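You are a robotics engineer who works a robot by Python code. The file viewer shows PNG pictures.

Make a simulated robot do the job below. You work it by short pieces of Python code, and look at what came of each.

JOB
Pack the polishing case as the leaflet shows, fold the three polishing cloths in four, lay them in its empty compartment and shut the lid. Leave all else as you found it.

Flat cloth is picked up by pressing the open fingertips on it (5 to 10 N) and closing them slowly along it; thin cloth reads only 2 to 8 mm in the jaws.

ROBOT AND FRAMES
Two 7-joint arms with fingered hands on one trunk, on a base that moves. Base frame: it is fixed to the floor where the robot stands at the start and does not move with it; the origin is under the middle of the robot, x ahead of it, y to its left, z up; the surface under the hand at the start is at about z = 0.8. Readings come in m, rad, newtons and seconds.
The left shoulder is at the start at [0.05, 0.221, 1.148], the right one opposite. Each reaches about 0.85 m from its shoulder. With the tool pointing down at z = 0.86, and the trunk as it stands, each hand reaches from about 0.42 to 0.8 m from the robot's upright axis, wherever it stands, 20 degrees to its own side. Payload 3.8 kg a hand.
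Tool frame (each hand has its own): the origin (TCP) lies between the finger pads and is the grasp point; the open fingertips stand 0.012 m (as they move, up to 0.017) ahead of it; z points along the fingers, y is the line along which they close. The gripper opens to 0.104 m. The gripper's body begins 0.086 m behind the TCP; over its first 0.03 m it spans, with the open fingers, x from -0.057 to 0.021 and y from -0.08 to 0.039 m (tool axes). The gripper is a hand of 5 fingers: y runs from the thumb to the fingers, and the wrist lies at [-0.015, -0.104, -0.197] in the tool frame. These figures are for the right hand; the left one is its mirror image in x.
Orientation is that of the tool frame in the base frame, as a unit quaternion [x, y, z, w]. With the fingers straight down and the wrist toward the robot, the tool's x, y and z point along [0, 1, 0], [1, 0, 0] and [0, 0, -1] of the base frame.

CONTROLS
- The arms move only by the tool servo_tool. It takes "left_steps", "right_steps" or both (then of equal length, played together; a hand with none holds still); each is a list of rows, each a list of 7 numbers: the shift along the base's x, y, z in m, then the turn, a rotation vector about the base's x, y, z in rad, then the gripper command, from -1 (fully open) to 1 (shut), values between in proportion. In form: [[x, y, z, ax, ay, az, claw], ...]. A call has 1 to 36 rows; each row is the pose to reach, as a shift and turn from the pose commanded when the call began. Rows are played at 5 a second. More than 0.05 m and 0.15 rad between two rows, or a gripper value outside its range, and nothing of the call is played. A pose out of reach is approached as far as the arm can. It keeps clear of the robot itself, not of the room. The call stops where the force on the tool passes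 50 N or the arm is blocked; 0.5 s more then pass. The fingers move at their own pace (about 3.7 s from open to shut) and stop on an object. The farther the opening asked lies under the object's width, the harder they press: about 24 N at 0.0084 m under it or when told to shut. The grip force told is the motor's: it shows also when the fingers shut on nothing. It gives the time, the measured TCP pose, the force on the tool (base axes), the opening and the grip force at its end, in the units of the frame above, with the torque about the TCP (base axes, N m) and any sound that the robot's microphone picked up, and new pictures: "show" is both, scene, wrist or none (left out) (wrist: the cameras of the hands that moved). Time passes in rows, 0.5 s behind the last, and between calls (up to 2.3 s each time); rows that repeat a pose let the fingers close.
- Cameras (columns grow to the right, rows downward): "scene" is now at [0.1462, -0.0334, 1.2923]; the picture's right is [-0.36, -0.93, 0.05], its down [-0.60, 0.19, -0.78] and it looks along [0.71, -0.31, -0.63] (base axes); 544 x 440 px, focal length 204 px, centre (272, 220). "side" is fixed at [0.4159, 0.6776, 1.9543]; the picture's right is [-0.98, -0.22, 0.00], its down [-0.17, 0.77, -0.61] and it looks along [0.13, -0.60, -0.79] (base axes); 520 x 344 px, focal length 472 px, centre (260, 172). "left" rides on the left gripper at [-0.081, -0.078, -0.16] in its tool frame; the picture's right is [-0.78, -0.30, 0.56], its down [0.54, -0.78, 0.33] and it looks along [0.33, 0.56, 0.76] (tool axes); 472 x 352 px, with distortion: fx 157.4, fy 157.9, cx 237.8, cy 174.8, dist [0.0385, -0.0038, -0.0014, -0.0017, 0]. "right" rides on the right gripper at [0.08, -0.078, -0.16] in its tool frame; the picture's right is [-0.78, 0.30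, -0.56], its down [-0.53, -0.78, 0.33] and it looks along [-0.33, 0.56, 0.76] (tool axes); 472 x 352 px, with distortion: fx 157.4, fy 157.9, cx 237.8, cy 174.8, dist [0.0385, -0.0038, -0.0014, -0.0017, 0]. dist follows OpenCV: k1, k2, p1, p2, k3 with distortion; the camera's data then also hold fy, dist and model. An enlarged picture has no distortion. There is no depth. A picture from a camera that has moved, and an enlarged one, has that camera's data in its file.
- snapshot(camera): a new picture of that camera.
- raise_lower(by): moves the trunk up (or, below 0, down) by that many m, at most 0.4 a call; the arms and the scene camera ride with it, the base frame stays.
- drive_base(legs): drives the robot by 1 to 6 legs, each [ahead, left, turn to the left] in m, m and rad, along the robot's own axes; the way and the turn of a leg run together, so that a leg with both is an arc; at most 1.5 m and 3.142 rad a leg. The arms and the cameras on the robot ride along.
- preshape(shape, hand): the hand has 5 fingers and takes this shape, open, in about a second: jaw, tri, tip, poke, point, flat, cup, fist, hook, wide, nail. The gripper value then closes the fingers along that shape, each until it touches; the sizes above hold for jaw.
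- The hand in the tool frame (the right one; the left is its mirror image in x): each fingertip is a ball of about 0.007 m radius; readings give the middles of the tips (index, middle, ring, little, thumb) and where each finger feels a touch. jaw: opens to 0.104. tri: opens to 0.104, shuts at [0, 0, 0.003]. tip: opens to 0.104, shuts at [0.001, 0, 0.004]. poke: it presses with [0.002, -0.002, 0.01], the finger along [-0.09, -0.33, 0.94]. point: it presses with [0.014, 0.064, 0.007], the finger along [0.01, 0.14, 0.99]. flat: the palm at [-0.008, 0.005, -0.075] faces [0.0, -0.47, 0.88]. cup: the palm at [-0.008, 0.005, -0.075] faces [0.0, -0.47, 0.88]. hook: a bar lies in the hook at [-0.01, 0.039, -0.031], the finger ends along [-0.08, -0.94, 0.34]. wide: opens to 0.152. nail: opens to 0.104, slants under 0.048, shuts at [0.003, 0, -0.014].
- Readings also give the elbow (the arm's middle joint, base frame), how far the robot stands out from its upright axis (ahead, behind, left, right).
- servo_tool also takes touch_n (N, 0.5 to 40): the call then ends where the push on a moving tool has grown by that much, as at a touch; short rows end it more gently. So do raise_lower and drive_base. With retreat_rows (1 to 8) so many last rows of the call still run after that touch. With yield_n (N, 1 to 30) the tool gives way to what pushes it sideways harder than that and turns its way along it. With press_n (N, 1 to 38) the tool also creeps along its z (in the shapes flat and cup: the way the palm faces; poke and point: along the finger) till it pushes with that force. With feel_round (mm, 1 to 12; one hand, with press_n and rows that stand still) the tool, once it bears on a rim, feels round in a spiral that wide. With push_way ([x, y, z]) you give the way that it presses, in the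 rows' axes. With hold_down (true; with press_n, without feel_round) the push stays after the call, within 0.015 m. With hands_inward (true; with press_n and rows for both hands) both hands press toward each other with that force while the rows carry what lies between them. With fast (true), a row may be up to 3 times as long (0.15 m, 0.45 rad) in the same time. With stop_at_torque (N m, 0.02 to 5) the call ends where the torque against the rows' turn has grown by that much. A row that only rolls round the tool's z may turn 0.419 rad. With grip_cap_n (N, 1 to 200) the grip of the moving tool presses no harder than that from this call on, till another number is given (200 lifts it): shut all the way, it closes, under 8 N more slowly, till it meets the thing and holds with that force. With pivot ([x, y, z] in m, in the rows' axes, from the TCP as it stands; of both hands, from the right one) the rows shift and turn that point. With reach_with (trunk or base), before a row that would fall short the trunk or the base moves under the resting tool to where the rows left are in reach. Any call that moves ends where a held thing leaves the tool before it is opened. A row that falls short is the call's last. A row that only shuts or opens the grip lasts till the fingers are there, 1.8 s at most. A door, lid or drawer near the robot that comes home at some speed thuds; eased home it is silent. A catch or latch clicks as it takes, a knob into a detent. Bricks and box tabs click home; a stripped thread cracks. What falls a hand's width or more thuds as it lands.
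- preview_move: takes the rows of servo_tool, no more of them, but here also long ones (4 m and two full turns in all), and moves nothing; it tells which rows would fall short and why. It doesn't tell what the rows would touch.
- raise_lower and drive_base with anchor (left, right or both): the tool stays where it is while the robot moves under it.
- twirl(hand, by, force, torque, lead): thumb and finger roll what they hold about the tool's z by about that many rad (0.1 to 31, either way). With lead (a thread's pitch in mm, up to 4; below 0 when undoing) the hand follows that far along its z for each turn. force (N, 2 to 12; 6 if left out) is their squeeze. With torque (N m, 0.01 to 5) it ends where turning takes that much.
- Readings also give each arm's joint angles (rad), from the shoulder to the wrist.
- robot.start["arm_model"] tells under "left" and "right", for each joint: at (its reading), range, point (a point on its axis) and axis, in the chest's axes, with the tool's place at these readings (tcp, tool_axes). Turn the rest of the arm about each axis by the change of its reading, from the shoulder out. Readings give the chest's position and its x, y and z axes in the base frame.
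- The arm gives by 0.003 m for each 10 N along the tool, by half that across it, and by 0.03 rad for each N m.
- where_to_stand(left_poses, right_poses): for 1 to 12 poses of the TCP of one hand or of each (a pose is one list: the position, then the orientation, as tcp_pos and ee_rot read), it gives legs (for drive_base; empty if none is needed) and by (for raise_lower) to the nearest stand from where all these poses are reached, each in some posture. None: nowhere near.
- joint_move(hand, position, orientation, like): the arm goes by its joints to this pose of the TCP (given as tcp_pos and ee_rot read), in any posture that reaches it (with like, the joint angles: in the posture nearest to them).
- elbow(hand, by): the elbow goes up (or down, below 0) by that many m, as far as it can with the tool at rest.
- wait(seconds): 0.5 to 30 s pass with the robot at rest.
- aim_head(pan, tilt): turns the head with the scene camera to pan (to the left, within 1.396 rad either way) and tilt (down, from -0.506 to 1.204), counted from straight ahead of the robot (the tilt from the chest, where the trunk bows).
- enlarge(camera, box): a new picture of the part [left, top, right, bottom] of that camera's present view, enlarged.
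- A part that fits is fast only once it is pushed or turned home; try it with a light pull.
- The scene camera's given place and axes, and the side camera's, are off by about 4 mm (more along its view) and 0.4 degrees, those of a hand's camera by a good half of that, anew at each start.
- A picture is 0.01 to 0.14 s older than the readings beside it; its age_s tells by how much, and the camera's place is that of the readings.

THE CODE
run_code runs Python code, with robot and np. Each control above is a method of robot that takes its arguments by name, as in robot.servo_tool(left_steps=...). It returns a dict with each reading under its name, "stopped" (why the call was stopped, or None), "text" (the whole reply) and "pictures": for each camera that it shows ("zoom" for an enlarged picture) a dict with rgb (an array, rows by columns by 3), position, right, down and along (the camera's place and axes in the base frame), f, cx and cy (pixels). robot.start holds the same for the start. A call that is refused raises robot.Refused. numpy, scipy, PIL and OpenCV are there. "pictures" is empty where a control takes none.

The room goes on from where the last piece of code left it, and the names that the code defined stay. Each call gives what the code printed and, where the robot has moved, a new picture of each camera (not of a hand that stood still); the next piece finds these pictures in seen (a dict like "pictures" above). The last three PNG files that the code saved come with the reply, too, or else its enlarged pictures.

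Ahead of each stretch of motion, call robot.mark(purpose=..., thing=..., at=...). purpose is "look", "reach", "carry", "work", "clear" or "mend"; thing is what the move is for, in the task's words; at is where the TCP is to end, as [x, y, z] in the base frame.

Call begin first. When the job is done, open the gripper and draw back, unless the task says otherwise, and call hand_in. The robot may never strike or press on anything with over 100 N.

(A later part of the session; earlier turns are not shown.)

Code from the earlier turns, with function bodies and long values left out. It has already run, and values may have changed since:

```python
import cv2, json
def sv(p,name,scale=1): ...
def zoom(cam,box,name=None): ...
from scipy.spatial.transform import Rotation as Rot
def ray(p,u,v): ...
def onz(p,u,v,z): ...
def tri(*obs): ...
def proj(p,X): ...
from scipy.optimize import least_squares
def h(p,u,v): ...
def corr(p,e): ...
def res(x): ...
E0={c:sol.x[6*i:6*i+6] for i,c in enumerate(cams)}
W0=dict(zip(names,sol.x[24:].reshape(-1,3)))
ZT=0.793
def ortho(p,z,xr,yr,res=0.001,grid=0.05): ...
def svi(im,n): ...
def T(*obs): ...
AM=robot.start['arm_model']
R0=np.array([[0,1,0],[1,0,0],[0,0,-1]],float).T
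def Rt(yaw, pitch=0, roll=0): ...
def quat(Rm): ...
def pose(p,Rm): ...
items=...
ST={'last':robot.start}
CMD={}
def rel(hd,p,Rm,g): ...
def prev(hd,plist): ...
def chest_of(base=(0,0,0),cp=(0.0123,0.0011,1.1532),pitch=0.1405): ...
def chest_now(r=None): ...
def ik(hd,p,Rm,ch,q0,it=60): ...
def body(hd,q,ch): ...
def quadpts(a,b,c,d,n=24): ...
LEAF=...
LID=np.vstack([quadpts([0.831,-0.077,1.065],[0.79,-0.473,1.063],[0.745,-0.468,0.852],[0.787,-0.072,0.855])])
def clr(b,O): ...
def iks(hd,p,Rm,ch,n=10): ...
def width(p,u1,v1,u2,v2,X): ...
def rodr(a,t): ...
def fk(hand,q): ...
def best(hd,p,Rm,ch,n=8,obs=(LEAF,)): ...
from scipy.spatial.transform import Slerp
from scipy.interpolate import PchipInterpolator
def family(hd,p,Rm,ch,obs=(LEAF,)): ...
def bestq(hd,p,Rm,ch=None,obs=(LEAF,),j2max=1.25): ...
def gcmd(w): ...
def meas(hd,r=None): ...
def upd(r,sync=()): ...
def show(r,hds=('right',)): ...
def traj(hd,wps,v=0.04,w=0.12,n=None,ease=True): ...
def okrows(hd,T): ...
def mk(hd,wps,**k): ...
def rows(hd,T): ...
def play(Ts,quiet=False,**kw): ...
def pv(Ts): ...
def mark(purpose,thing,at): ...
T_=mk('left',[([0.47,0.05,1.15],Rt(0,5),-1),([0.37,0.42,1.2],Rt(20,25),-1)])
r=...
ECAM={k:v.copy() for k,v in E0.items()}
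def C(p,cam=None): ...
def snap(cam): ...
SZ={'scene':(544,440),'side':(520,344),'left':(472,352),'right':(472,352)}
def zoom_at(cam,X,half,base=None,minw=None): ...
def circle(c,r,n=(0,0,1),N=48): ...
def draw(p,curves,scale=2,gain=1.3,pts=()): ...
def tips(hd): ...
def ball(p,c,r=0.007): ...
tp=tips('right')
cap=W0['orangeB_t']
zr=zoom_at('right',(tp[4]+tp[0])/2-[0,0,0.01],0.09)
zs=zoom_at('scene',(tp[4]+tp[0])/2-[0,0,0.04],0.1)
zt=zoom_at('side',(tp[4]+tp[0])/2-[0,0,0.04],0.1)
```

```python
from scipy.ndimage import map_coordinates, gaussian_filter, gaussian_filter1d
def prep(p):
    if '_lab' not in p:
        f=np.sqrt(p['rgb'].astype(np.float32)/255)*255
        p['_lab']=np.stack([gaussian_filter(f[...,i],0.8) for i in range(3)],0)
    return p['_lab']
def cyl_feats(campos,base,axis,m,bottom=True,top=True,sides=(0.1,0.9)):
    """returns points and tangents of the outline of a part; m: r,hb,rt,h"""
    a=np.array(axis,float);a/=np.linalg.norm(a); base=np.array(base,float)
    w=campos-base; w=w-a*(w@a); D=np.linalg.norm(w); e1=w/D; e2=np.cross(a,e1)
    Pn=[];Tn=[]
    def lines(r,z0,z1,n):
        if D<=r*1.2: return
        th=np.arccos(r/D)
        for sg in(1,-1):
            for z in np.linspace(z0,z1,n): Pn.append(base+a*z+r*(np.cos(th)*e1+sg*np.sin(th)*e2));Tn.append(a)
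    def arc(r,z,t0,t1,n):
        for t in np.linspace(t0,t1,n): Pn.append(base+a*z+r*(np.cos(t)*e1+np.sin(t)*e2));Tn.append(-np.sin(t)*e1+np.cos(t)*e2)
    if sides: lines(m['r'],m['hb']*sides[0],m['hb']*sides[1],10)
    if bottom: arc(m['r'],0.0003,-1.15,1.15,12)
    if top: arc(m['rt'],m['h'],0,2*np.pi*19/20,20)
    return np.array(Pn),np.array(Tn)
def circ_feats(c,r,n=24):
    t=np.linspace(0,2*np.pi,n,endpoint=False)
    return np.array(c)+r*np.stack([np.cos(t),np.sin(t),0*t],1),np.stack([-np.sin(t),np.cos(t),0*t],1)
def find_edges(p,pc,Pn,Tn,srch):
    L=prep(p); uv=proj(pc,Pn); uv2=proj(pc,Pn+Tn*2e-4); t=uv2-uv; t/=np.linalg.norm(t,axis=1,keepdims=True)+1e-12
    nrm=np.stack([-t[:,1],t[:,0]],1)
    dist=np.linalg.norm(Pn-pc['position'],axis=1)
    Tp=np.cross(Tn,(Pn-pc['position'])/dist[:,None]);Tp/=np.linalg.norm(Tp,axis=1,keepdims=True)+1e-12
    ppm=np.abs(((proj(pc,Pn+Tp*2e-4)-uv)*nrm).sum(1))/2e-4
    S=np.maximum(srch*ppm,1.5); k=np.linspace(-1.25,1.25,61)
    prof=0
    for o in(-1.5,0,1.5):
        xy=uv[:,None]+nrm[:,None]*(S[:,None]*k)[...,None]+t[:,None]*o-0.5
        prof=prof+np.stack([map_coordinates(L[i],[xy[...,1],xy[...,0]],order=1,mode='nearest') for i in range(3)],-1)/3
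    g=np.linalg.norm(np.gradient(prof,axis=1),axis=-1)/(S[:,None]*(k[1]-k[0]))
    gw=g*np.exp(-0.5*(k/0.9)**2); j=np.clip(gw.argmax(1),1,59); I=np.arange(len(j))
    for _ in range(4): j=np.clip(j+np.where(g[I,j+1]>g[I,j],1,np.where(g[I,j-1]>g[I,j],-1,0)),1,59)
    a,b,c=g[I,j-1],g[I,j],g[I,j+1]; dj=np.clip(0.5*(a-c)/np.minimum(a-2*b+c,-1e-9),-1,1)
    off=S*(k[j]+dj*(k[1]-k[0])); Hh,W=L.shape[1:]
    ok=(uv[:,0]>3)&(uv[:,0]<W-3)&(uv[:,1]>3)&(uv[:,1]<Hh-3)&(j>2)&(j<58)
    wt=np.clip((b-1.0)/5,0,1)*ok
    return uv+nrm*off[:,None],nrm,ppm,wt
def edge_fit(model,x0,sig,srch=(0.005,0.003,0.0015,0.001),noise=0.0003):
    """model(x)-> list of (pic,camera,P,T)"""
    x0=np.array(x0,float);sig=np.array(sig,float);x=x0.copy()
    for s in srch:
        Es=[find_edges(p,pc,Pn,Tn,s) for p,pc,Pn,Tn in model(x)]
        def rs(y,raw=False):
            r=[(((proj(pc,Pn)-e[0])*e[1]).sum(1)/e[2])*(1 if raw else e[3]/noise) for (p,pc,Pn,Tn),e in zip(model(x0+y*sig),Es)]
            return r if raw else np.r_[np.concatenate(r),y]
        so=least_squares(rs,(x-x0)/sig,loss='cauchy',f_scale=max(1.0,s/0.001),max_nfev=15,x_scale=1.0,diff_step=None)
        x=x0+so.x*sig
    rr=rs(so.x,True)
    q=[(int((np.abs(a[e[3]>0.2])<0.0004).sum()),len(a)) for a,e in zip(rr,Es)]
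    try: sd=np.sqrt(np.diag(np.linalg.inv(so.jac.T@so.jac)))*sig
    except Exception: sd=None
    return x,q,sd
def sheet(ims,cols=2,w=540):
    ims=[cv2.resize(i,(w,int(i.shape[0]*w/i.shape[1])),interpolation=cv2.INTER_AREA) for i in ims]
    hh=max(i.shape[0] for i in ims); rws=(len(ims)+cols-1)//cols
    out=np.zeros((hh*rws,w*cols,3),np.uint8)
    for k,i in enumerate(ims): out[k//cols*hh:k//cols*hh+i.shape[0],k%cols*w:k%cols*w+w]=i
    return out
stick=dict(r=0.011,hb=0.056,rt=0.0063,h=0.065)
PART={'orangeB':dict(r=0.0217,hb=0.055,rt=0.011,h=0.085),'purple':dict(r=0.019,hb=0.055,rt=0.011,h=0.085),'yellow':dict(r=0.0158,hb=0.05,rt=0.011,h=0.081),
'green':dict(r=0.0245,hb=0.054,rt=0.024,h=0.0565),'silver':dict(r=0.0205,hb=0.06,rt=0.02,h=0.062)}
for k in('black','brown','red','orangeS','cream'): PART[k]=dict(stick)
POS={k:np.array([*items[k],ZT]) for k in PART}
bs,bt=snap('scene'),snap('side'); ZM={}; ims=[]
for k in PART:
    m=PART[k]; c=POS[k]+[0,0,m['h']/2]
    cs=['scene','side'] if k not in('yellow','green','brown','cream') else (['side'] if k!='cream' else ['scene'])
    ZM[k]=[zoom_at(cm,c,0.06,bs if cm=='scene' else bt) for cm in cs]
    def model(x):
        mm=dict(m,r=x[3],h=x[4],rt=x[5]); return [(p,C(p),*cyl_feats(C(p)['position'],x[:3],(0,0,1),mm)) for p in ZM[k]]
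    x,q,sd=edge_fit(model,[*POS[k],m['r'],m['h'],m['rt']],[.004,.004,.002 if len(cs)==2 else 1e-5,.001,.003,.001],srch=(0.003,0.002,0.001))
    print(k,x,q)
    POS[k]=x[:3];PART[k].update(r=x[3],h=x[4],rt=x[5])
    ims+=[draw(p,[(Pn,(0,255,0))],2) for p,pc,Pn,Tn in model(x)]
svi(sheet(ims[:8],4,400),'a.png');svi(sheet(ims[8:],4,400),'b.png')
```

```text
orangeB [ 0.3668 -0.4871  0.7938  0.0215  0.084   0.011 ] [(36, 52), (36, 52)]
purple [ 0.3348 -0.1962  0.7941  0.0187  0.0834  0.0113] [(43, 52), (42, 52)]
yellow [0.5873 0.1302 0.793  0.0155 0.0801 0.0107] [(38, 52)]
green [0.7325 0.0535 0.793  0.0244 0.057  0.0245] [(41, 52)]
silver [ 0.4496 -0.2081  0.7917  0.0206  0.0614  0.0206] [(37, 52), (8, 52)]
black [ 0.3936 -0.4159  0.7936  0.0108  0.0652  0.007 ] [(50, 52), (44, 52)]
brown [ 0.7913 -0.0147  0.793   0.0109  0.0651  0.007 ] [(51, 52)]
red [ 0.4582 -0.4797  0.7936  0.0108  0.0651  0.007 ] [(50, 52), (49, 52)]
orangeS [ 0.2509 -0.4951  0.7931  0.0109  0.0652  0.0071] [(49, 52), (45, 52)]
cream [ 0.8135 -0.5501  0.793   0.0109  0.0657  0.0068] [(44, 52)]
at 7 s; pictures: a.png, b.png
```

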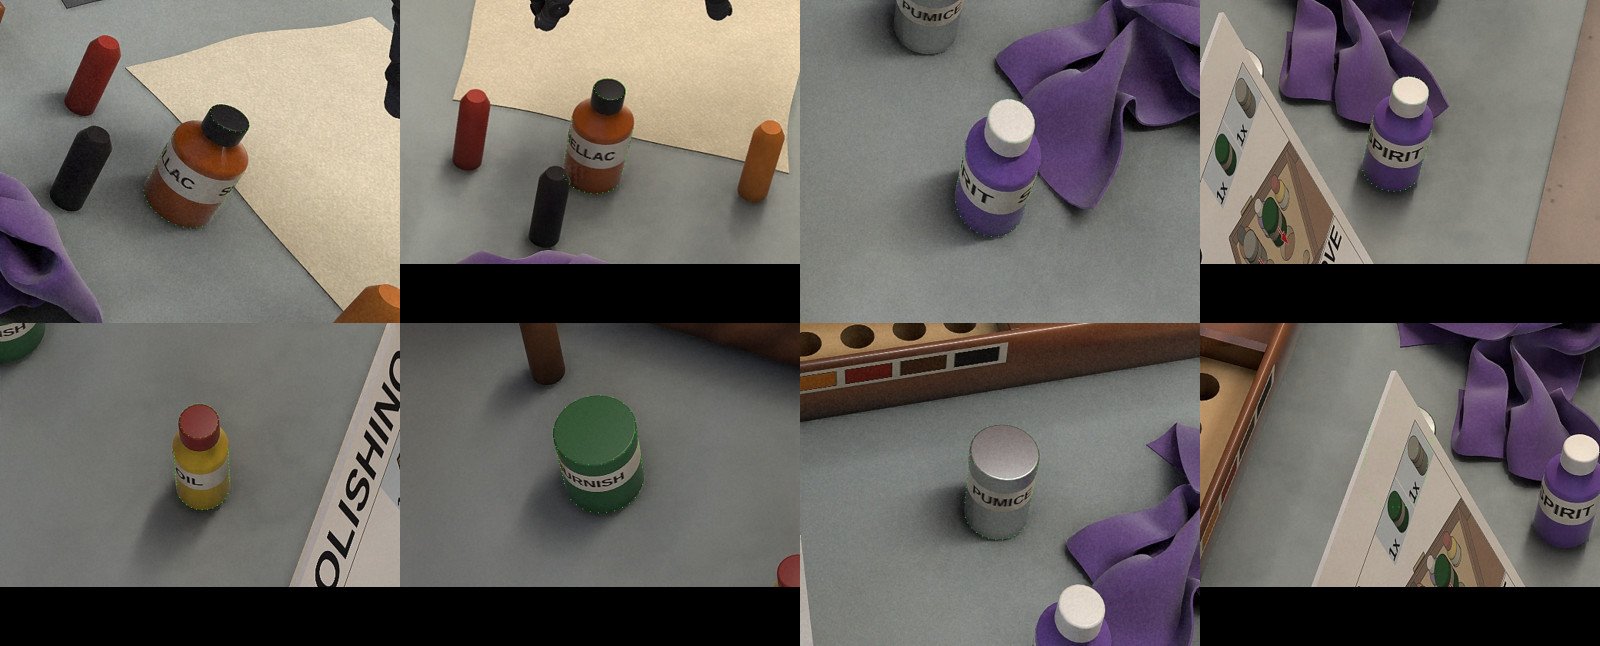

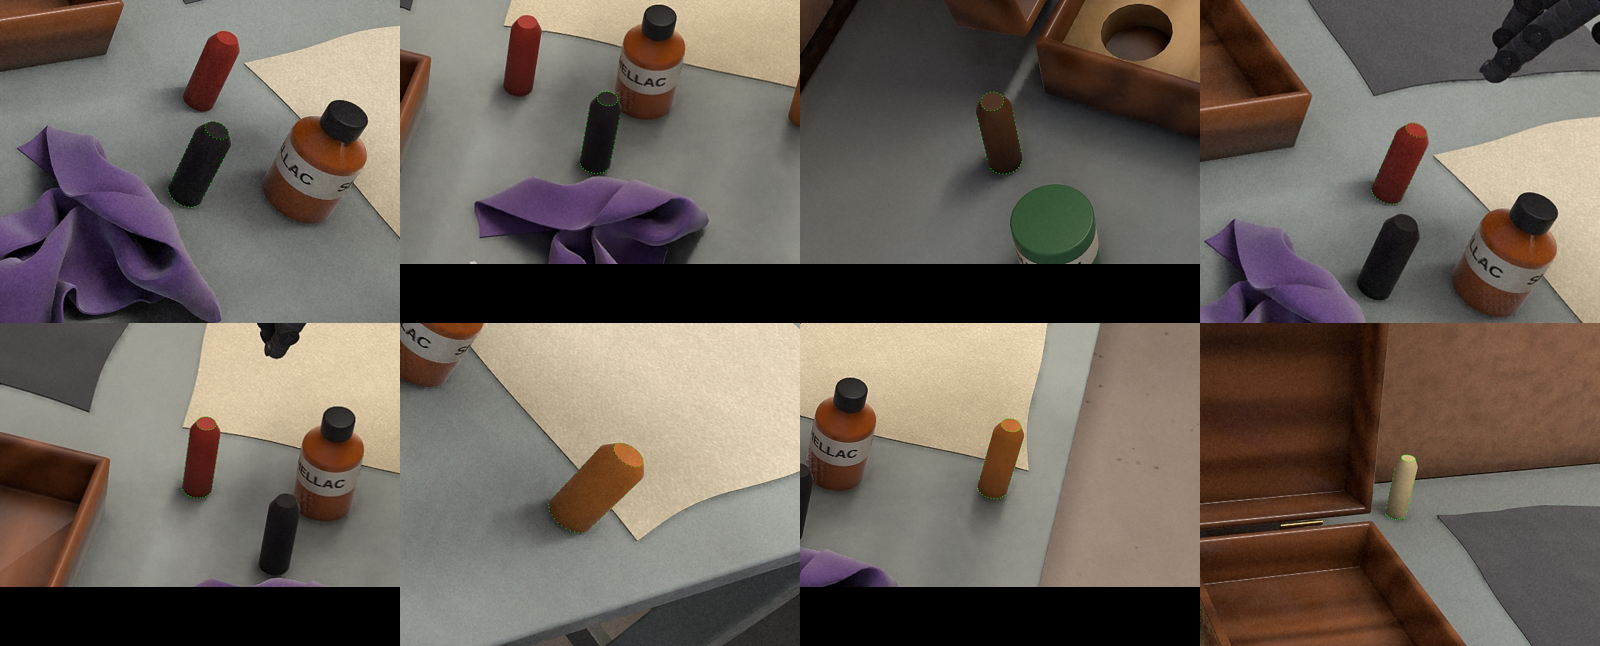

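```python
POS['silver']=np.array([0.4485,-0.2069,0.7935]); PART['silver']['h']=0.0612
HN={'orangeB':'orange','purple':'purple','yellow':'yellow','silver':'silver','green':'green','cream':'s1','orangeS':'s2','red':'s3','brown':'s4','black':'s5'}
HR={'orangeB':0.023,'purple':0.02,'yellow':0.017,'silver':0.0215,'green':0.0255}; HR.update({k:0.0121 for k in('black','brown','red','orangeS','cream')})
HOLE={k:W0[v].copy() for k,v in HN.items()}
hc=np.array([0.66,-0.16,0.825])
pa=zoom_at('side',hc,0.12,bt); pb=zoom_at('scene',hc,0.12,bs); cur=[]
for k in HOLE:
    ps=[pa]+([pb] if k not in('orangeB','cream','silver') else [])
    x,q,sd=edge_fit(lambda x:[(p,C(p),*circ_feats(x[:3],x[3],32)) for p in ps],[*HOLE[k],HR[k]],[.002,.002,0.0002,.001],srch=(0.002,0.001))
    print(k,x,q,'part r %.4f'%PART[k]['r']); HOLE[k]=x[:3];HR[k]=x[3]
done=set()
def arm_err(pics,parts,holes,x0=np.zeros(6),srch=(0.007,0.004,0.002,0.001),out=None):
    """world = told + shift (about the TCP): returns shift and small turn"""
    tcp=meas('right' if pics[0]['cam']=='right' else 'left')[0]
    def camx(p,x):
        q=dict(C(p)); Rm=Rot.from_rotvec(x[3:]).as_matrix()
        q['position']=tcp+x[:3]+Rm@(q['position']-tcp)
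        for a in('right','down','along'): q[a]=Rm@q[a]
        return q
    def model(x):
        o=[]
        for p in pics:
            pc=camx(p,x)
            F=[cyl_feats(pc['position'],POS[k],(0,0,1),PART[k]) for k in parts]+[circ_feats(HOLE[k],HR[k]) for k in holes]
            Pn=np.vstack([f[0] for f in F]);Tn=np.vstack([f[1] for f in F])
            o.append((p,pc,Pn,Tn))
        return o
    x,q,sd=edge_fit(model,x0,[.005]*3+[.008]*3,srch=srch)
    if out:
        ims=[]
        for p,pc,Pn,Tn in model(x):
            pp={**pc,'cam':'none'}; ims.append(draw(pp,[(Pn,(0,255,0))],2))
        svi(sheet(ims,min(2,len(ims)),800),out)
    return x,q,sd
ECAM['none']=np.zeros(6)
br=snap('right')
p1=zoom_at('right',[0.37,-0.47,0.83],0.13,br); p2=zoom_at('right',[0.55,-0.2,0.83],0.16,br)
x,q,sd=arm_err([p1,p2],['orangeB','black','red','orangeS','silver'],list(HOLE),x0=np.array([-0.003,0,-0.002,0,0,0]),out='a.png'); print(x,q,sd)
```

```text
orangeB [ 0.729  -0.1086  0.825   0.0231] [(31, 32)] part r 0.0215
purple [ 0.7218 -0.1735  0.8249  0.02  ] [(32, 32), (28, 32)] part r 0.0187
yellow [ 0.715  -0.2333  0.8248  0.0171] [(30, 32), (32, 32)] part r 0.0155
silver [ 0.6624 -0.1282  0.825   0.0216] [(32, 32)] part r 0.0206
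green [ 0.6542 -0.2011  0.8249  0.0256] [(32, 32), (30, 32)] part r 0.0244
cream [ 0.6052 -0.0835  0.8251  0.0121] [(32, 32)] part r 0.0109
orangeS [ 0.601  -0.1216  0.8251  0.0122] [(32, 32), (32, 32)] part r 0.0109
red [ 0.5966 -0.1593  0.8251  0.0122] [(32, 32), (32, 32)] part r 0.0108
brown [ 0.5923 -0.1971  0.825   0.0121] [(32, 32), (31, 32)] part r 0.0109
black [ 0.588  -0.235   0.825   0.0122] [(32, 32), (32, 32)] part r 0.0108
[-0.0041 -0.0045 -0.0011  0.0006 -0.0077 -0.0053] [(140, 500), (171, 500)] [0.0001 0.0001 0.0002 0.0007 0.0007 0.0003]
at 7 s; pictures: a.png
```

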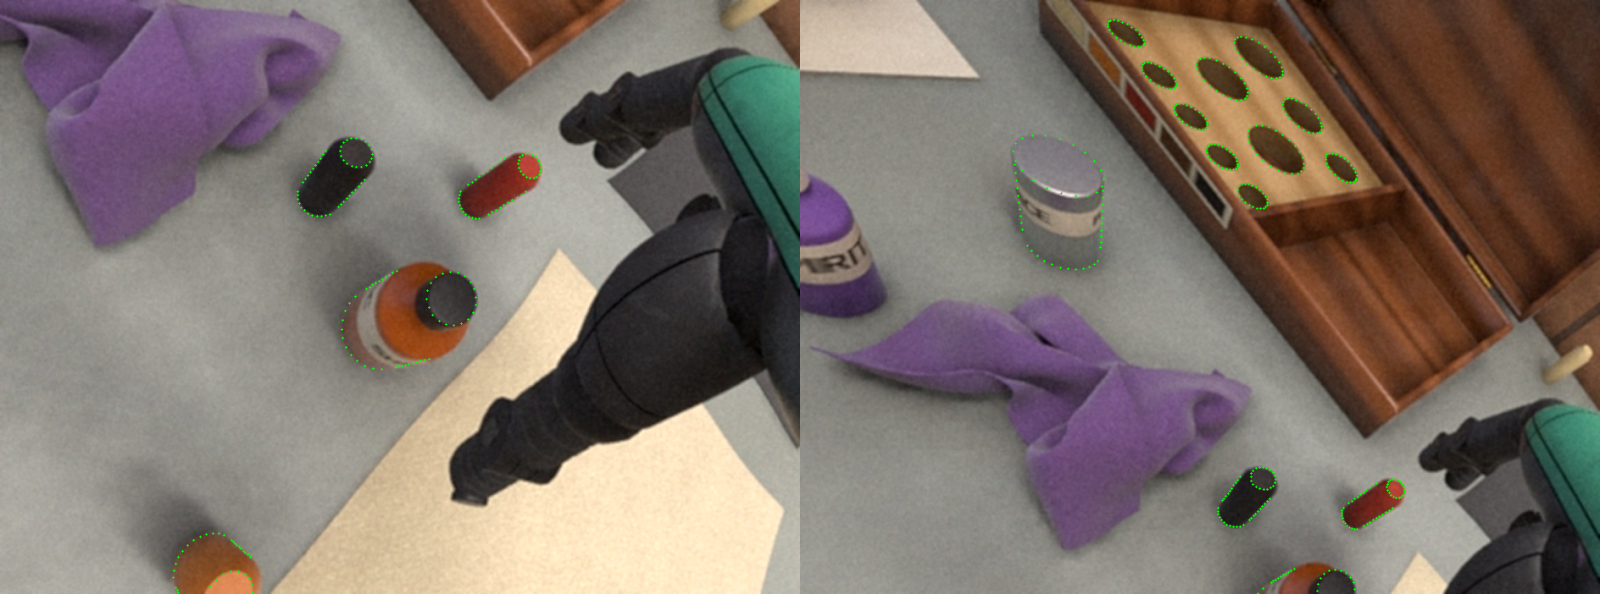

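```python
print('thumb',T(h(zs,960,497),h(zt,773,226))[0]-tp[4],T(h(zs,960,497),h(zt,773,226))[1])
print('index',T(h(zs,372,168),h(zt,335,253))[0]-tp[0],T(h(zs,372,168),h(zt,335,253))[1])
tp=tips('right')
ims=[]
for cm,b in(('scene',bs),('side',bt),('right',br)):
    for t in (tp[0],tp[4]):
        z=zoom_at(cm,t,0.02,b)
        u,v=proj(C(z),t)[0]; im=draw(z,[(ball(z,t+(x[:3] if cm!='right' else 0)),(0,255,0))],5,2.2)
        R_=int(np.abs(proj(C(z),ball(z,t))-[u,v]).max()*5*2.6); im=np.pad(im,((R_,R_),(R_,R_),(0,0)))
        ims.append(im[int(v*5):int(v*5)+2*R_,int(u*5):int(u*5)+2*R_])
svi(sheet(ims,3,400),'a.png')
```

```text
thumb [-0.0025 -0.001  -0.0026] [0.0007, 0.0007]
index [-0.0032 -0.0026 -0.0027] [0.0004, 0.0004]
at 7 s; pictures: a.png
```

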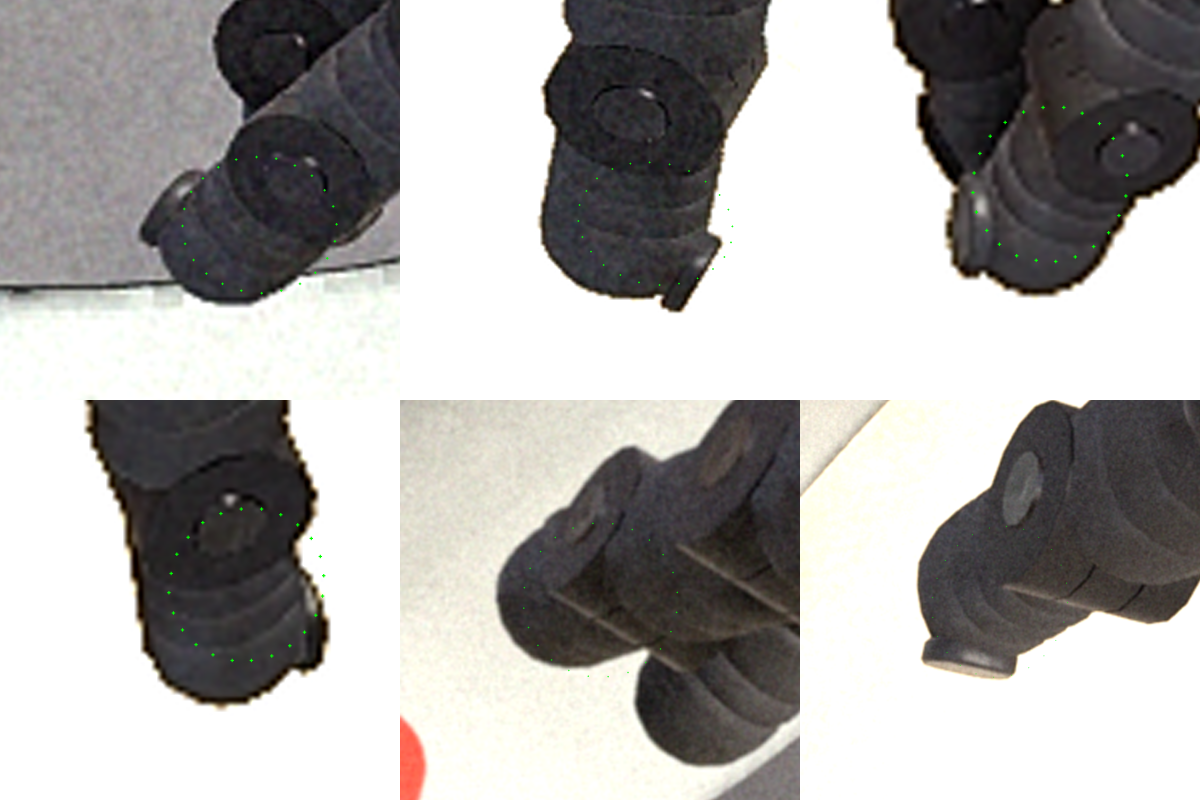

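```python
def set_mount(hd,dtool):
    p=snap(hd); Rm=np.stack([p['right'],p['down'],p['along']],1); ECAM[hd][:3]=Rm.T@(meas(hd)[1]@np.array(dtool))
MOUNT={'right':np.array([-0.002,-0.0014,-0.0014])}
set_mount('right',MOUNT['right'])
AE=np.array([-0.003,-0.0021,-0.0025])
tgt=POS['orangeB']+[0,0,PART['orangeB']['h']-0.005]-AE
mark('reach','orange bottle',tgt)
T_=mk('right',[(tgt+[0,0,0.025],Rt(15),gcmd(0.045)),(tgt,Rt(15),gcmd(0.038))],n=11)
r=play({'right':T_}); print(r['right_fingertips'])
br=snap('right')
p1=zoom_at('right',[0.37,-0.47,0.83],0.11,br); p2=zoom_at('right',[0.55,-0.2,0.83],0.16,br)
x,q,sd=arm_err([p1,p2],['orangeB','black','red','silver'],[],x0=np.r_[AE,0,-0.007,-0.005],srch=(0.003,0.002,0.001),out='a.png'); print(x,q,sd)
p,Rm=meas('right'); print('cap in tool',Rm.T@(POS['orangeB']+[0,0,0.084]-(p+x[:3])))
```

```text
t 9.4 stopped: None
  right [ 0.3703 -0.4847  0.8757] ypr [15.  -0.2 -0. ] F [0.1, 0.1, 0.0] w 0.0381 gf 0.0 q [-0.35, 0.75, 0.82, 2.0, 1.24, -1.38, -0.44] elb [-0.0252, -0.4369, 0.9631]
  | right joints allow a turn about the tool's z of: [1.745, -2.793]
[[0.0075, 0.0258, 0.0039], [-0.0085, 0.0259, 0.0039], [-0.0249, -0.0071, -0.0552], [-0.0375, -0.0085, -0.062], [-0.0003, -0.0263, 0.0034]]
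[-0.0023 -0.0025 -0.0028  0.0016  0.0055 -0.0052] [(105, 208), (60, 208)] [0.0001 0.0001 0.0002 0.001  0.0014 0.0008]
cap in tool [ 0.0003 -0.0011 -0.0049]
at 9 s; pictures: scene, right, side, a.png
```

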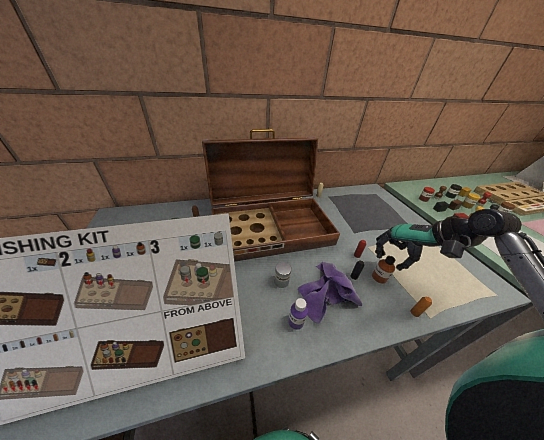

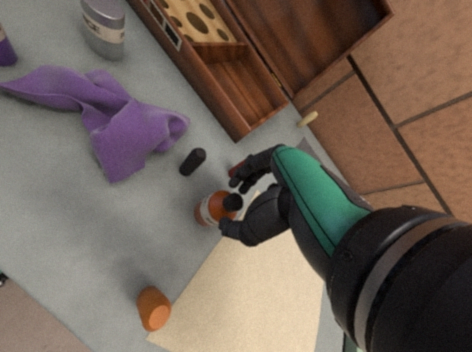

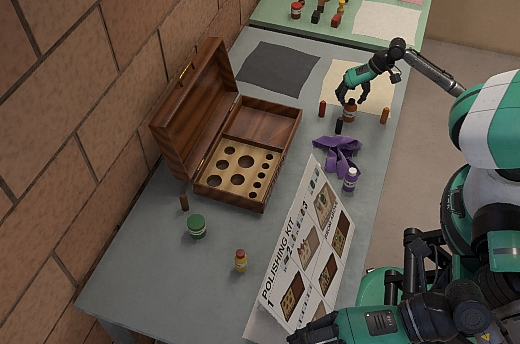

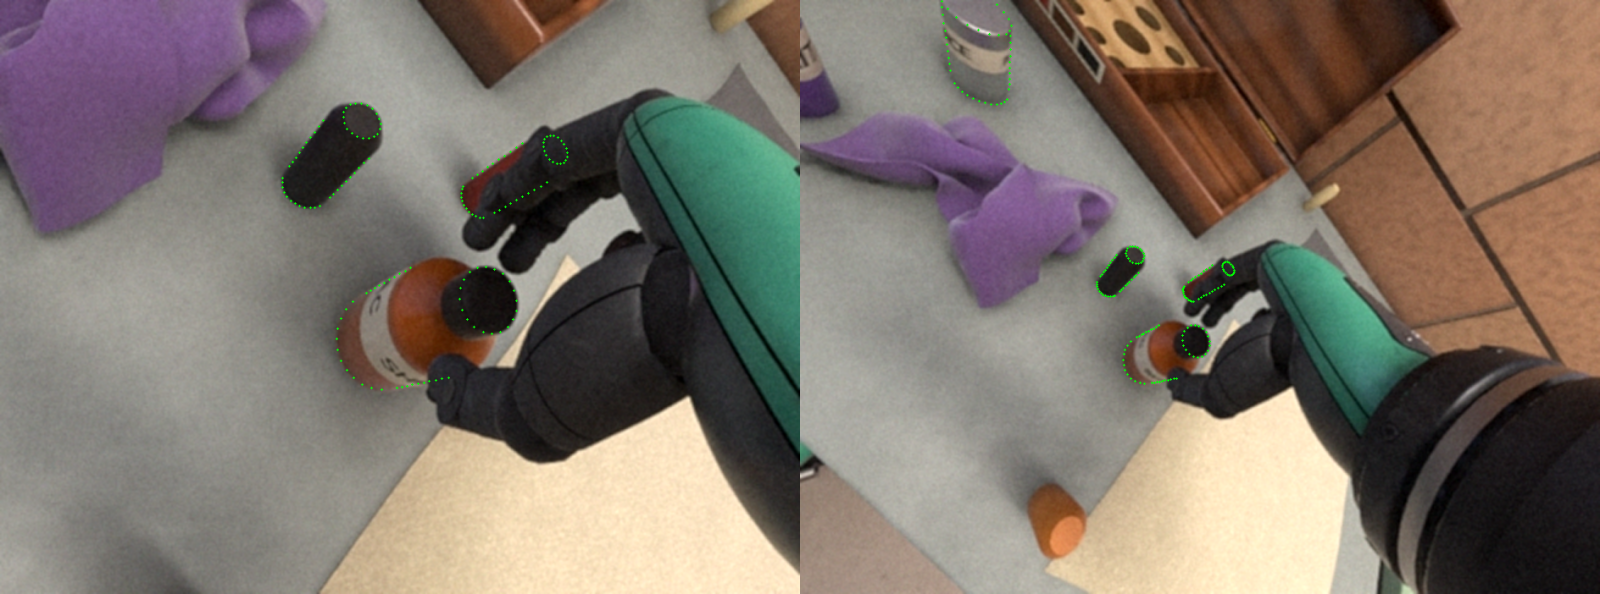

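```python
p,Rm,_=CMD['right']; p2_=p+Rm@np.array([0,-0.0015,0])
r=play({'right':[(p2_,Rm,gcmd(0.03)),(p2_,Rm,1.0)]},grip_cap_n=14); print(r['right_fingertips']); print([k for k in r if 'touch' in k])
def held_fit(k,pics,x0,sig=(.003,.003,.002,.06,.06),srch=(0.004,0.002,0.001),out=None,top=True,camf=None):
    """x: top centre (3), tilt x,y (slopes of the axis)"""
    m=PART[k]
    def model(x):
        a=np.array([x[3],x[4],1.0]);a/=np.linalg.norm(a); o=[]
        for p in pics:
            pc=camf(p) if camf else C(p)
            o.append((p,pc,*cyl_feats(pc['position'],x[:3]-a*m['h'],a,m,top=top)))
        return o
    x,q,sd=edge_fit(model,x0,sig,srch=srch)
    if out: svi(sheet([draw({**pc,'cam':'none'},[(Pn,(0,255,0))],2) for p,pc,Pn,Tn in model(x)],min(3,len(pics)),540),out)
    return x,q,sd
c=POS['orangeB']+[0,0,0.045]
ps=[zoom_at('scene',c,0.06),zoom_at('side',c,0.06)]
print(held_fit('orangeB',ps,[*(POS['orangeB']+[0,0,0.084]),0,0],out='a.png'))
pw=zoom_at('right',c,0.06); sv(pw,'b.png',2)
```

```text
t 11.2 stopped: None
  right [ 0.3689 -0.485   0.8756] ypr [15.  -0.3 -0. ] F [-0.4, 0.1, 0.5] w 0.0178 gf 9.4 q [-0.35, 0.75, 0.83, 2.0, 1.24, -1.38, -0.45] elb [-0.026, -0.436, 0.9629]
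  | right_touch: [[0.0054, 0.0107, 0.0039], [-0.0051, 0.0102, 0.0059], -, -, [0.0004, -0.0113, 0.0037]]
  | right joints allow a turn about the tool's z of: [1.745, -2.793]
[[0.0081, 0.0153, 0.0043], [-0.0092, 0.014, 0.0041], [-0.0254, -0.0068, -0.0601], [-0.0369, -0.0072, -0.0659], [0.0017, -0.017, 0.0018]]
['right_touch']
(array([ 0.3662, -0.4885,  0.8769,  0.021 , -0.0148]), [(35, 52), (35, 52)], array([0.0001, 0.0004, 0.0003, 0.0023, 0.0035]))
at 11 s; pictures: scene, right, side, a.png, b.png
```

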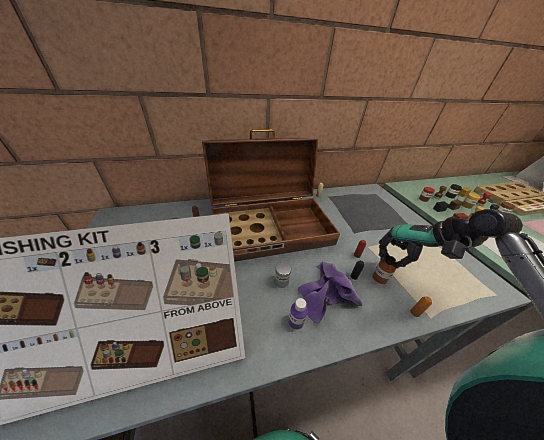

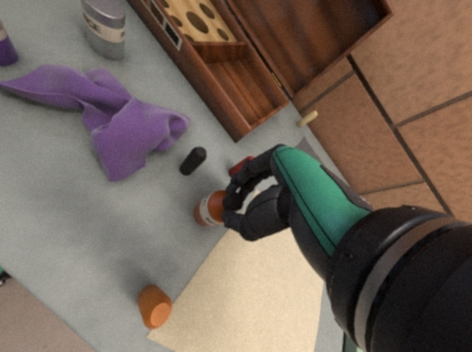

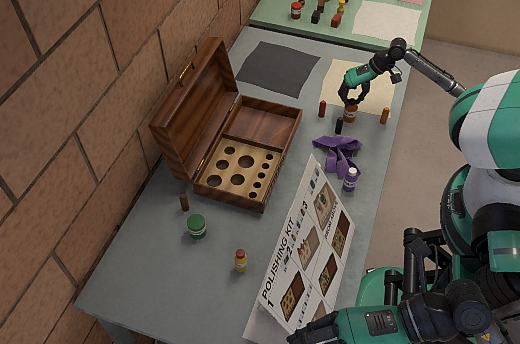

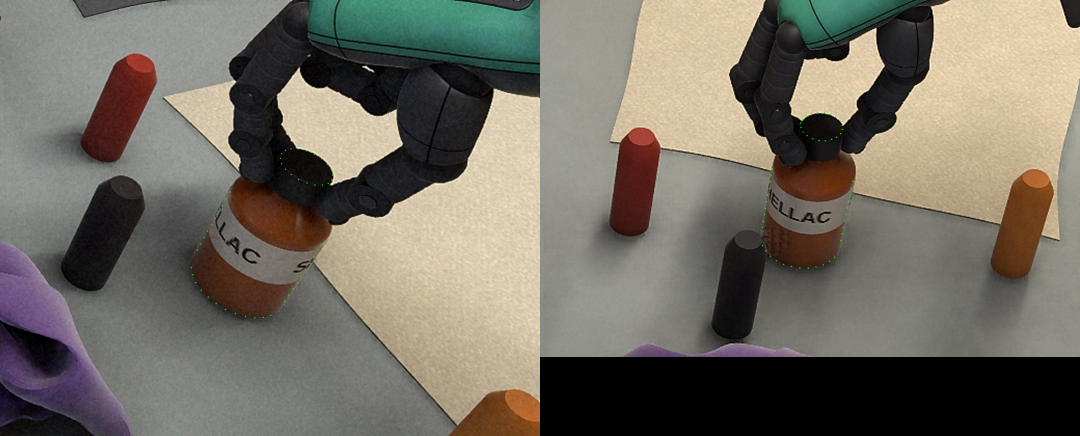

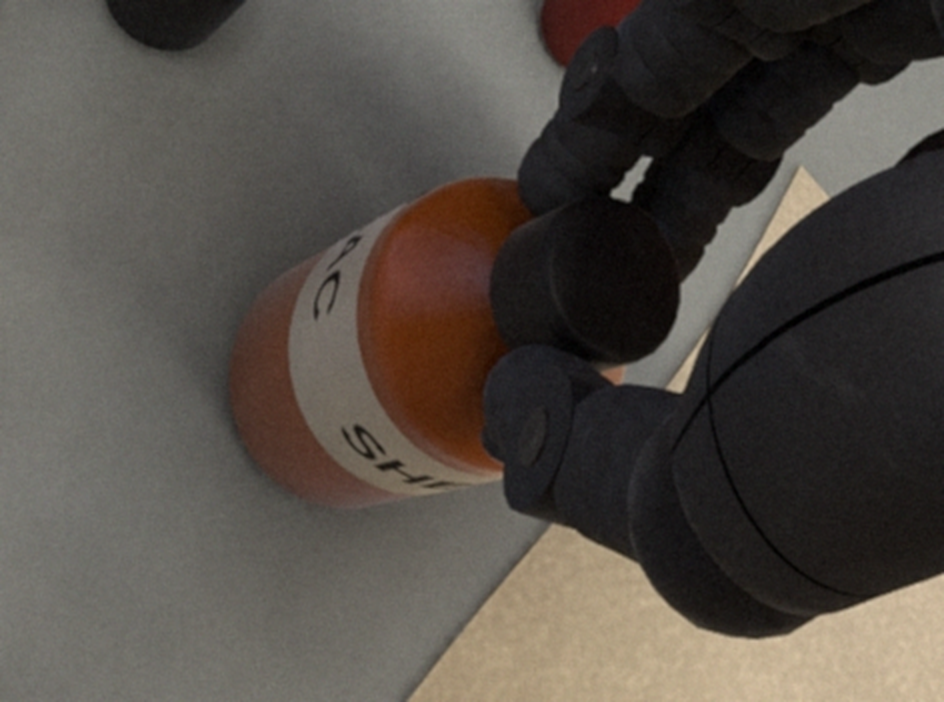

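```python
def sim(hd,T,ch=None,obs=None,verbose=False):
    ch=ch or chest_now(); q=np.array(ST['last'][hd+'_joint angles']); lo,hi=np.array(AM[hd]['range']).T
    obs=obs or {'leaf':LEAF,'lid':LID}; worst={k:9 for k in obs}; em=0;mm=9
    for p,Rm,g in T:
        q,e=ik(hd,p,Rm,ch,q); b=body(hd,q,ch); em=max(em,e); mm=min(mm,np.minimum(q-lo,hi-q).min())
        for k,O in obs.items(): worst[k]=round(min(worst[k],clr(b,O)),3)
        if verbose: print(p.round(3),q.round(2),b[6,:3].round(2),round(e,4))
    return dict(n=len(T),err=round(em,4),margin=round(mm,2),q=q.round(2).tolist(),**worst)
k='orangeB'; hov=HOLE[k]+[0,0,0.012+0.079]-AE
p0=CMD['right'][0]
T_=mk('right',[(p0+[0.003,0,0.075],Rt(15),1),([0.53,-0.32,0.985],Rt(12),1),(hov+[-0.006,-0.008,0.045],Rt(10),1),(hov,Rt(10),1)])
print(sim('right',T_),pv({'right':T_}))
mark('carry','orange bottle',HOLE[k]+[0,0,0.055])
if pv({'right':T_}).startswith('every'):
    r=play({'right':T_})
```

```text
{'n': 20, 'err': np.float64(0.0666), 'margin': np.float64(0.0), 'q': [-1.15, 2.57, 1.06, 1.35, 1.41, -0.65, 0.78], 'leaf': 0.104, 'lid': 0.077} every row is in reach
t 16.6 stopped: None
  right [ 0.7322 -0.1068  0.9191] ypr [10.1  0.2  0. ] F [-0.2, 0.0, -1.8] w 0.0165 gf 14.5 q [1.33, 0.18, -0.77, 0.86, 0.64, -1.18, 0.26] elb [0.3289, -0.2539, 1.0601]
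  | right_touch: [[0.0062, 0.0101, 0.0039], [-0.0054, 0.0099, 0.0058], -, -, [-0.0003, -0.0103, 0.0029]]
  | right joints allow a turn about the tool's z of: [0.873, -0.524]
at 17 s; pictures: scene, right, side
```

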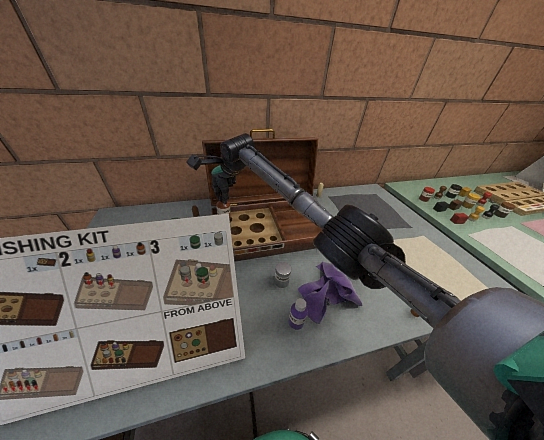

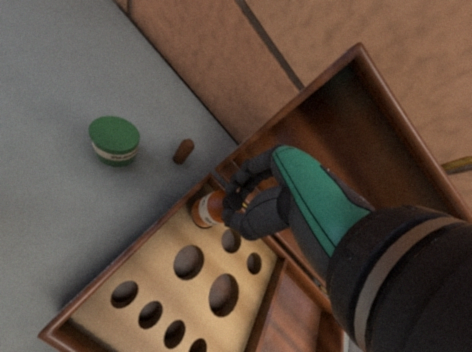

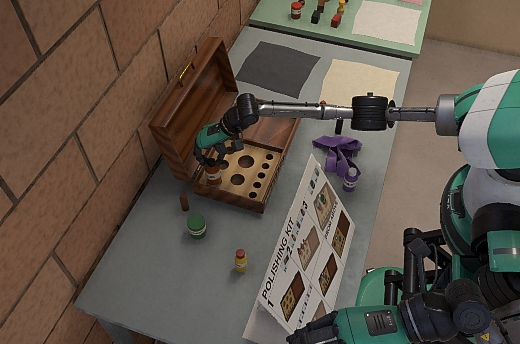

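```python
def camx_fn(x,hd='right'):
    tcp=meas(hd)[0]; Rm=Rot.from_rotvec(x[3:]).as_matrix()
    def f(p):
        q=dict(C(p))
        if p['cam']!=hd: return q
        q['position']=tcp+x[:3]+Rm@(q['position']-tcp)
        for a in('right','down','along'): q[a]=Rm@q[a]
        return q
    return f
def hover_check(k,ae0,depth,holes,cams=('side',),parts=(),srch=(0.005,0.003,0.002,0.001)):
    br=snap('right'); p,Rm=meas('right')
    p1=zoom_at('right',[0.655,-0.16,0.825],0.11,br)
    x,q,sd=arm_err([p1],list(parts),holes,x0=np.r_[ae0,0,0,0],out='a.png',srch=srch); print('arm err',x,q)
    top=p+x[:3]+[0,0,depth]; c=top-[0,0,PART[k]['h']*0.6]
    ps=[zoom_at('right',c-x[:3],0.05,br)]+[zoom_at(cm,c,0.05) for cm in cams]
    y,q,sd=held_fit(k,ps,[*top,0,0],sig=(.0015,.0015,.0015,.06,.06),out='b.png',camf=camx_fn(x))
    a=np.array([y[3],y[4],1]);a/=np.linalg.norm(a); bot=y[:3]-a*PART[k]['h']
    print('top',y[:3],'in tool',Rm.T@(y[:3]-p-x[:3]),'tilt deg',np.degrees(y[3:]).round(1),q,'sd',sd,'\nbottom - hole',bot-HOLE[k])
    return x,y,bot
x,y,bot=hover_check('orangeB',AE,0.005,['silver','green','cream','orangeS','red','brown','yellow'],parts=['green','brown'])
```

```text
arm err [-0.0008 -0.     -0.005   0.002   0.0088 -0.009 ] [(160, 272)]
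top [ 0.7295 -0.1056  0.9218] in tool [ 0.0016 -0.0017 -0.0077] tilt deg [ 2.1 -2. ] [(38, 52), (33, 52)] sd [0.0002 0.0002 0.0003 0.0027 0.0025] 
bottom - hole [-0.0026  0.0059  0.013 ]
at 17 s; pictures: a.png, b.png
```

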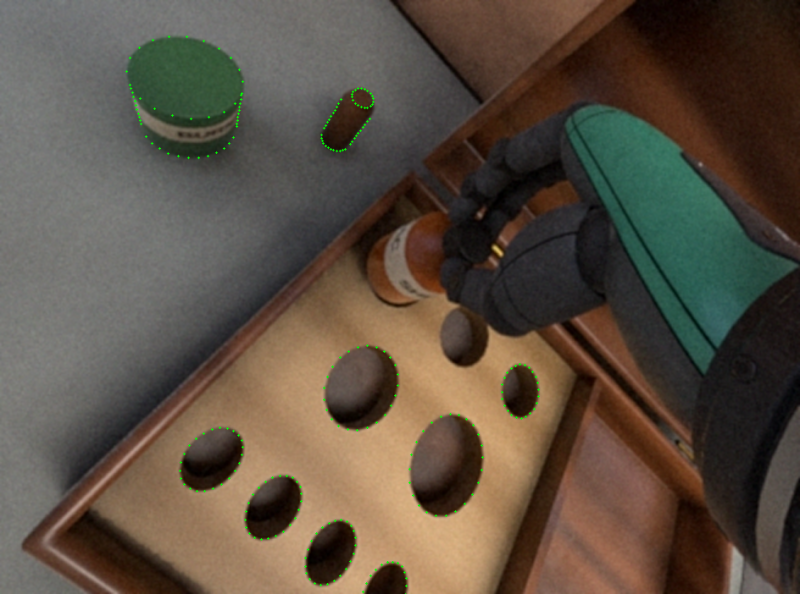

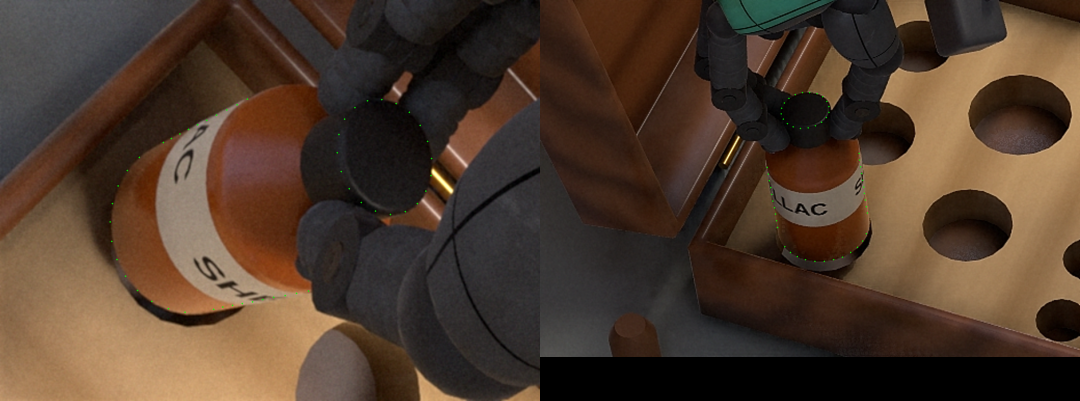

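```python
k='orangeB'; c=bot+[0,0,0.04]
ps=[zoom_at('right',c-x[:3],0.05)]+[zoom_at(cm,c,0.05) for cm in ('side','scene')]
y,q,sd=held_fit(k,ps,y,sig=(.002,.002,.002,.06,.06),camf=camx_fn(x),srch=(0.002,0.001))
a=np.array([y[3],y[4],1]);a/=np.linalg.norm(a); bot=y[:3]-a*PART[k]['h']; print(y,q,bot-HOLE[k])
def big(p,curves,X,half,W=700,gain=1.5):
    u,v=proj(C(p),X)[0]; R_=np.abs(proj(C(p),ball(p,X,half))-[u,v]).max(); s=W/2/R_
    M=np.array([[s,0,W/2-(u-0.5)*s-0.5],[0,s,W/2-(v-0.5)*s-0.5]])
    im=cv2.warpAffine(np.clip(p['rgb']*gain,0,255).astype(np.uint8),M,(W,W),flags=cv2.INTER_CUBIC)
    for cv,col in curves:
        for uu,vv in (proj(C(p),cv)-[u,v])*s+W/2-0.5:
            if abs(uu)<5000 and abs(vv)<5000: cv2.circle(im,(int(round(uu)),int(round(vv))),1,col,-1)
    return im
ims=[]
for p in ps:
    pc={**camx_fn(x)(p),'cam':'none'}
    ims.append(big(pc,[(cyl_feats(pc['position'],bot,a,PART[k])[0],(0,255,0)),(circle(HOLE[k],HR[k]),(0,255,255))],c,0.065))
svi(sheet(ims,3,600),'a.png')
```

```text
[ 0.7304 -0.1064  0.9204  0.0481 -0.0338] [(32, 52), (30, 52), (26, 52)] [-0.0027  0.0051  0.0116]
at 17 s; pictures: a.png
```

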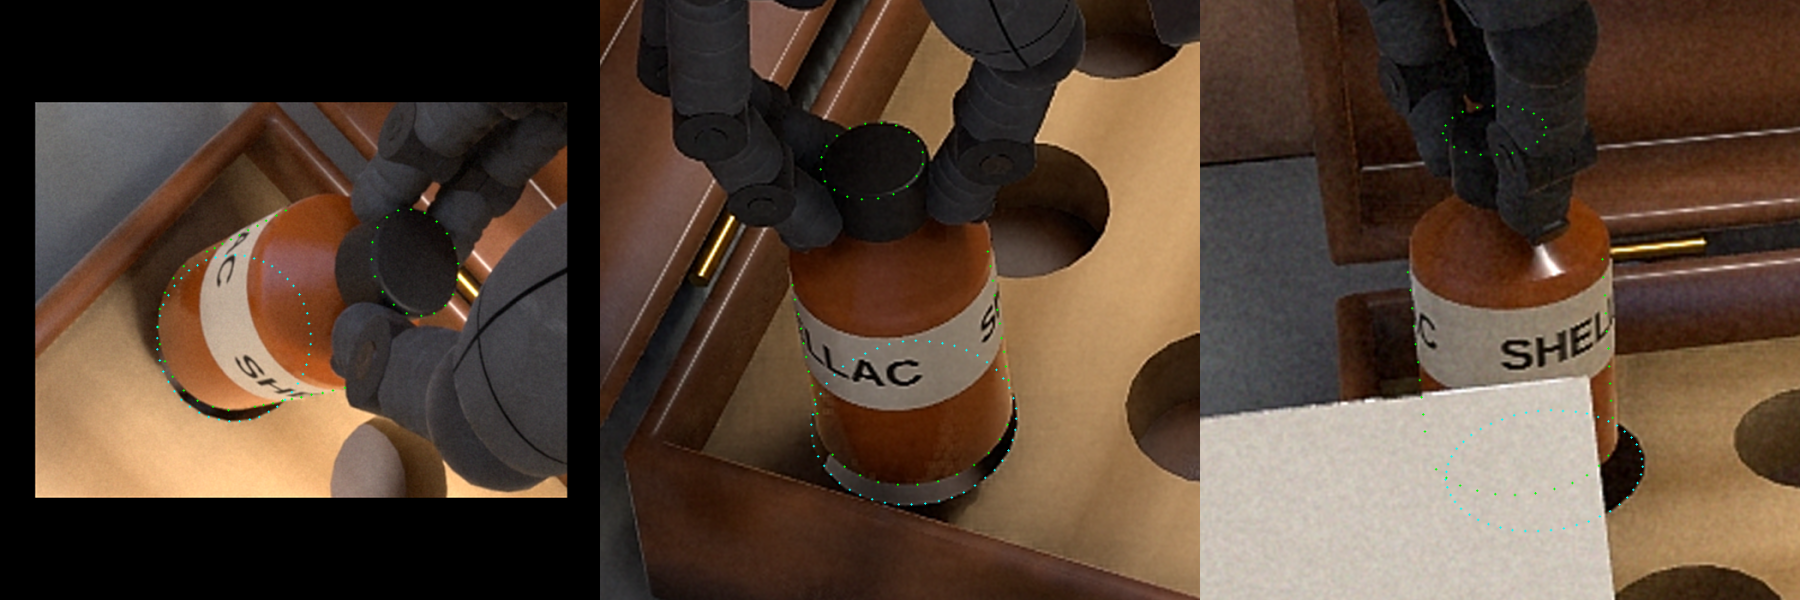

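```python
def insert(k,x,bot,a,depth=0.027,touch=3.0,lead=0.003):
    p,Rm=meas('right'); a=np.array(a)/np.linalg.norm(a)
    Rc=Rot.from_rotvec(np.cross(a,[0,0,1])).as_matrix()
    arm=Rc@(p+x[:3]-bot)-x[:3]
    pc,Rcmd,g=CMD['right']; dp=pc-p
    tg=lambda dz:HOLE[k]+[0,0,dz]+arm+dp
    h0=bot[2]-HOLE[k][2]; Rn=Rc@Rcmd
    T=[(pc*0.45+tg(h0*0.5+lead*0.5)*0.55,Rot.from_rotvec(np.cross(a,[0,0,1])*0.55).as_matrix()@Rcmd,g),(tg(lead+0.001),Rn,g),(tg(lead-0.0015),Rn,g)]
    for dz in np.arange(lead-0.0045,-depth-0.001,-0.004): T.append((tg(dz),Rn,g))
    r=play({'right':T},touch_n=touch)
    sunk=tg(0)[2]-dp[2]-meas('right')[0][2]; print('base below the tray top by',round(sunk,4))
    return r,sunk
r,sunk=insert('orangeB',x,HOLE['orangeB']+[-0.0023,0.0045,0.0108],[0.038,-0.028,1])
```

```text
t 19.1 stopped: None
  right [ 0.7315 -0.1088  0.885 ] ypr [10.4 -1.8 -2.1] F [0.1, 0.7, 0.9] w 0.0165 gf 13.1 q [1.26, 0.2, -0.79, 0.9, 0.58, -1.11, 0.28] elb [0.3209, -0.2581, 1.0398]
  | right_touch: [[0.0049, 0.0106, 0.0052], [-0.0057, 0.01, 0.006], -, -, [-0.0001, -0.0113, 0.0029]]
  | right joints allow a turn about the tool's z of: [0.873, -0.698]
base below the tray top by 0.0235
at 19 s; pictures: scene, right, side
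```

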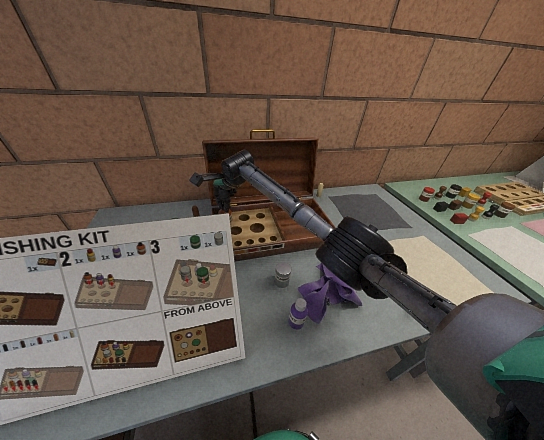

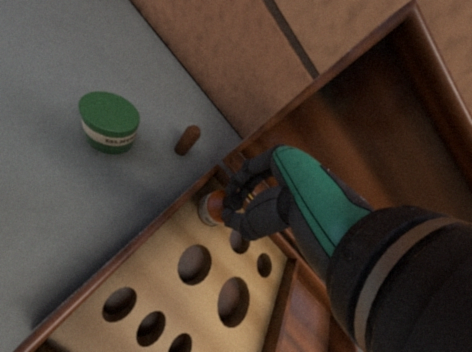

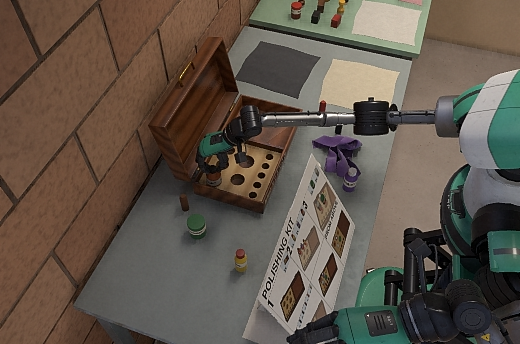

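```python
done.add('orangeB')
def handpts(hd,p,Rm):
    s=1 if hd=='right' else -1
    L=[([0.08*s,-0.078,-0.16],0.028),([-0.015*s,-0.104,-0.197],0.055),([-0.015*s,-0.06,-0.14],0.05),([-0.017*s,0,-0.085],0.045),([0,0.03,-0.01],0.018),([0,-0.035,-0.01],0.02),([0,-0.055,-0.05],0.022)]
    return np.array([[*(p+Rm@np.array(a)),r] for a,r in L])
def hclr(hd,T): return {n:round(min(clr(handpts(hd,p,Rm),O) for p,Rm,g in T),3) for n,O in(('leaf',LEAF),('lid',LID))}
p0,Rc,_=CMD['right']; go=gcmd(0.038)
AEn=np.array([-0.003,-0.002,-0.0025]); tgt=POS['purple']+[0,0,PART['purple']['h']-0.003]-AEn
def release_then(wps,go=go,hd='right',nopen=1,**k):
    p0,Rc,g=CMD[hd]; CMD[hd][2]=go
    T=[(p0,Rc,go)]*nopen+mk(hd,wps,**k); CMD[hd][2]=g
    return T
T_=release_then([(p0+[-0.002,-0.002,0.05],Rc,go),([0.60,-0.22,0.97],Rt(30),go),([0.42,-0.25,0.96],Rt(70),go),(tgt+[0,0,0.035],Rt(85),go)])
print(len(T_),hclr('right',T_),pv({'right':T_}))
print(pv({'right':T_+[(tgt,Rt(85),go)]}))
```

```text
19 {'leaf': 0.08, 'lid': 0.013} every row is in reach
every row is in reach
at 19 s; pictures: scene, side
```

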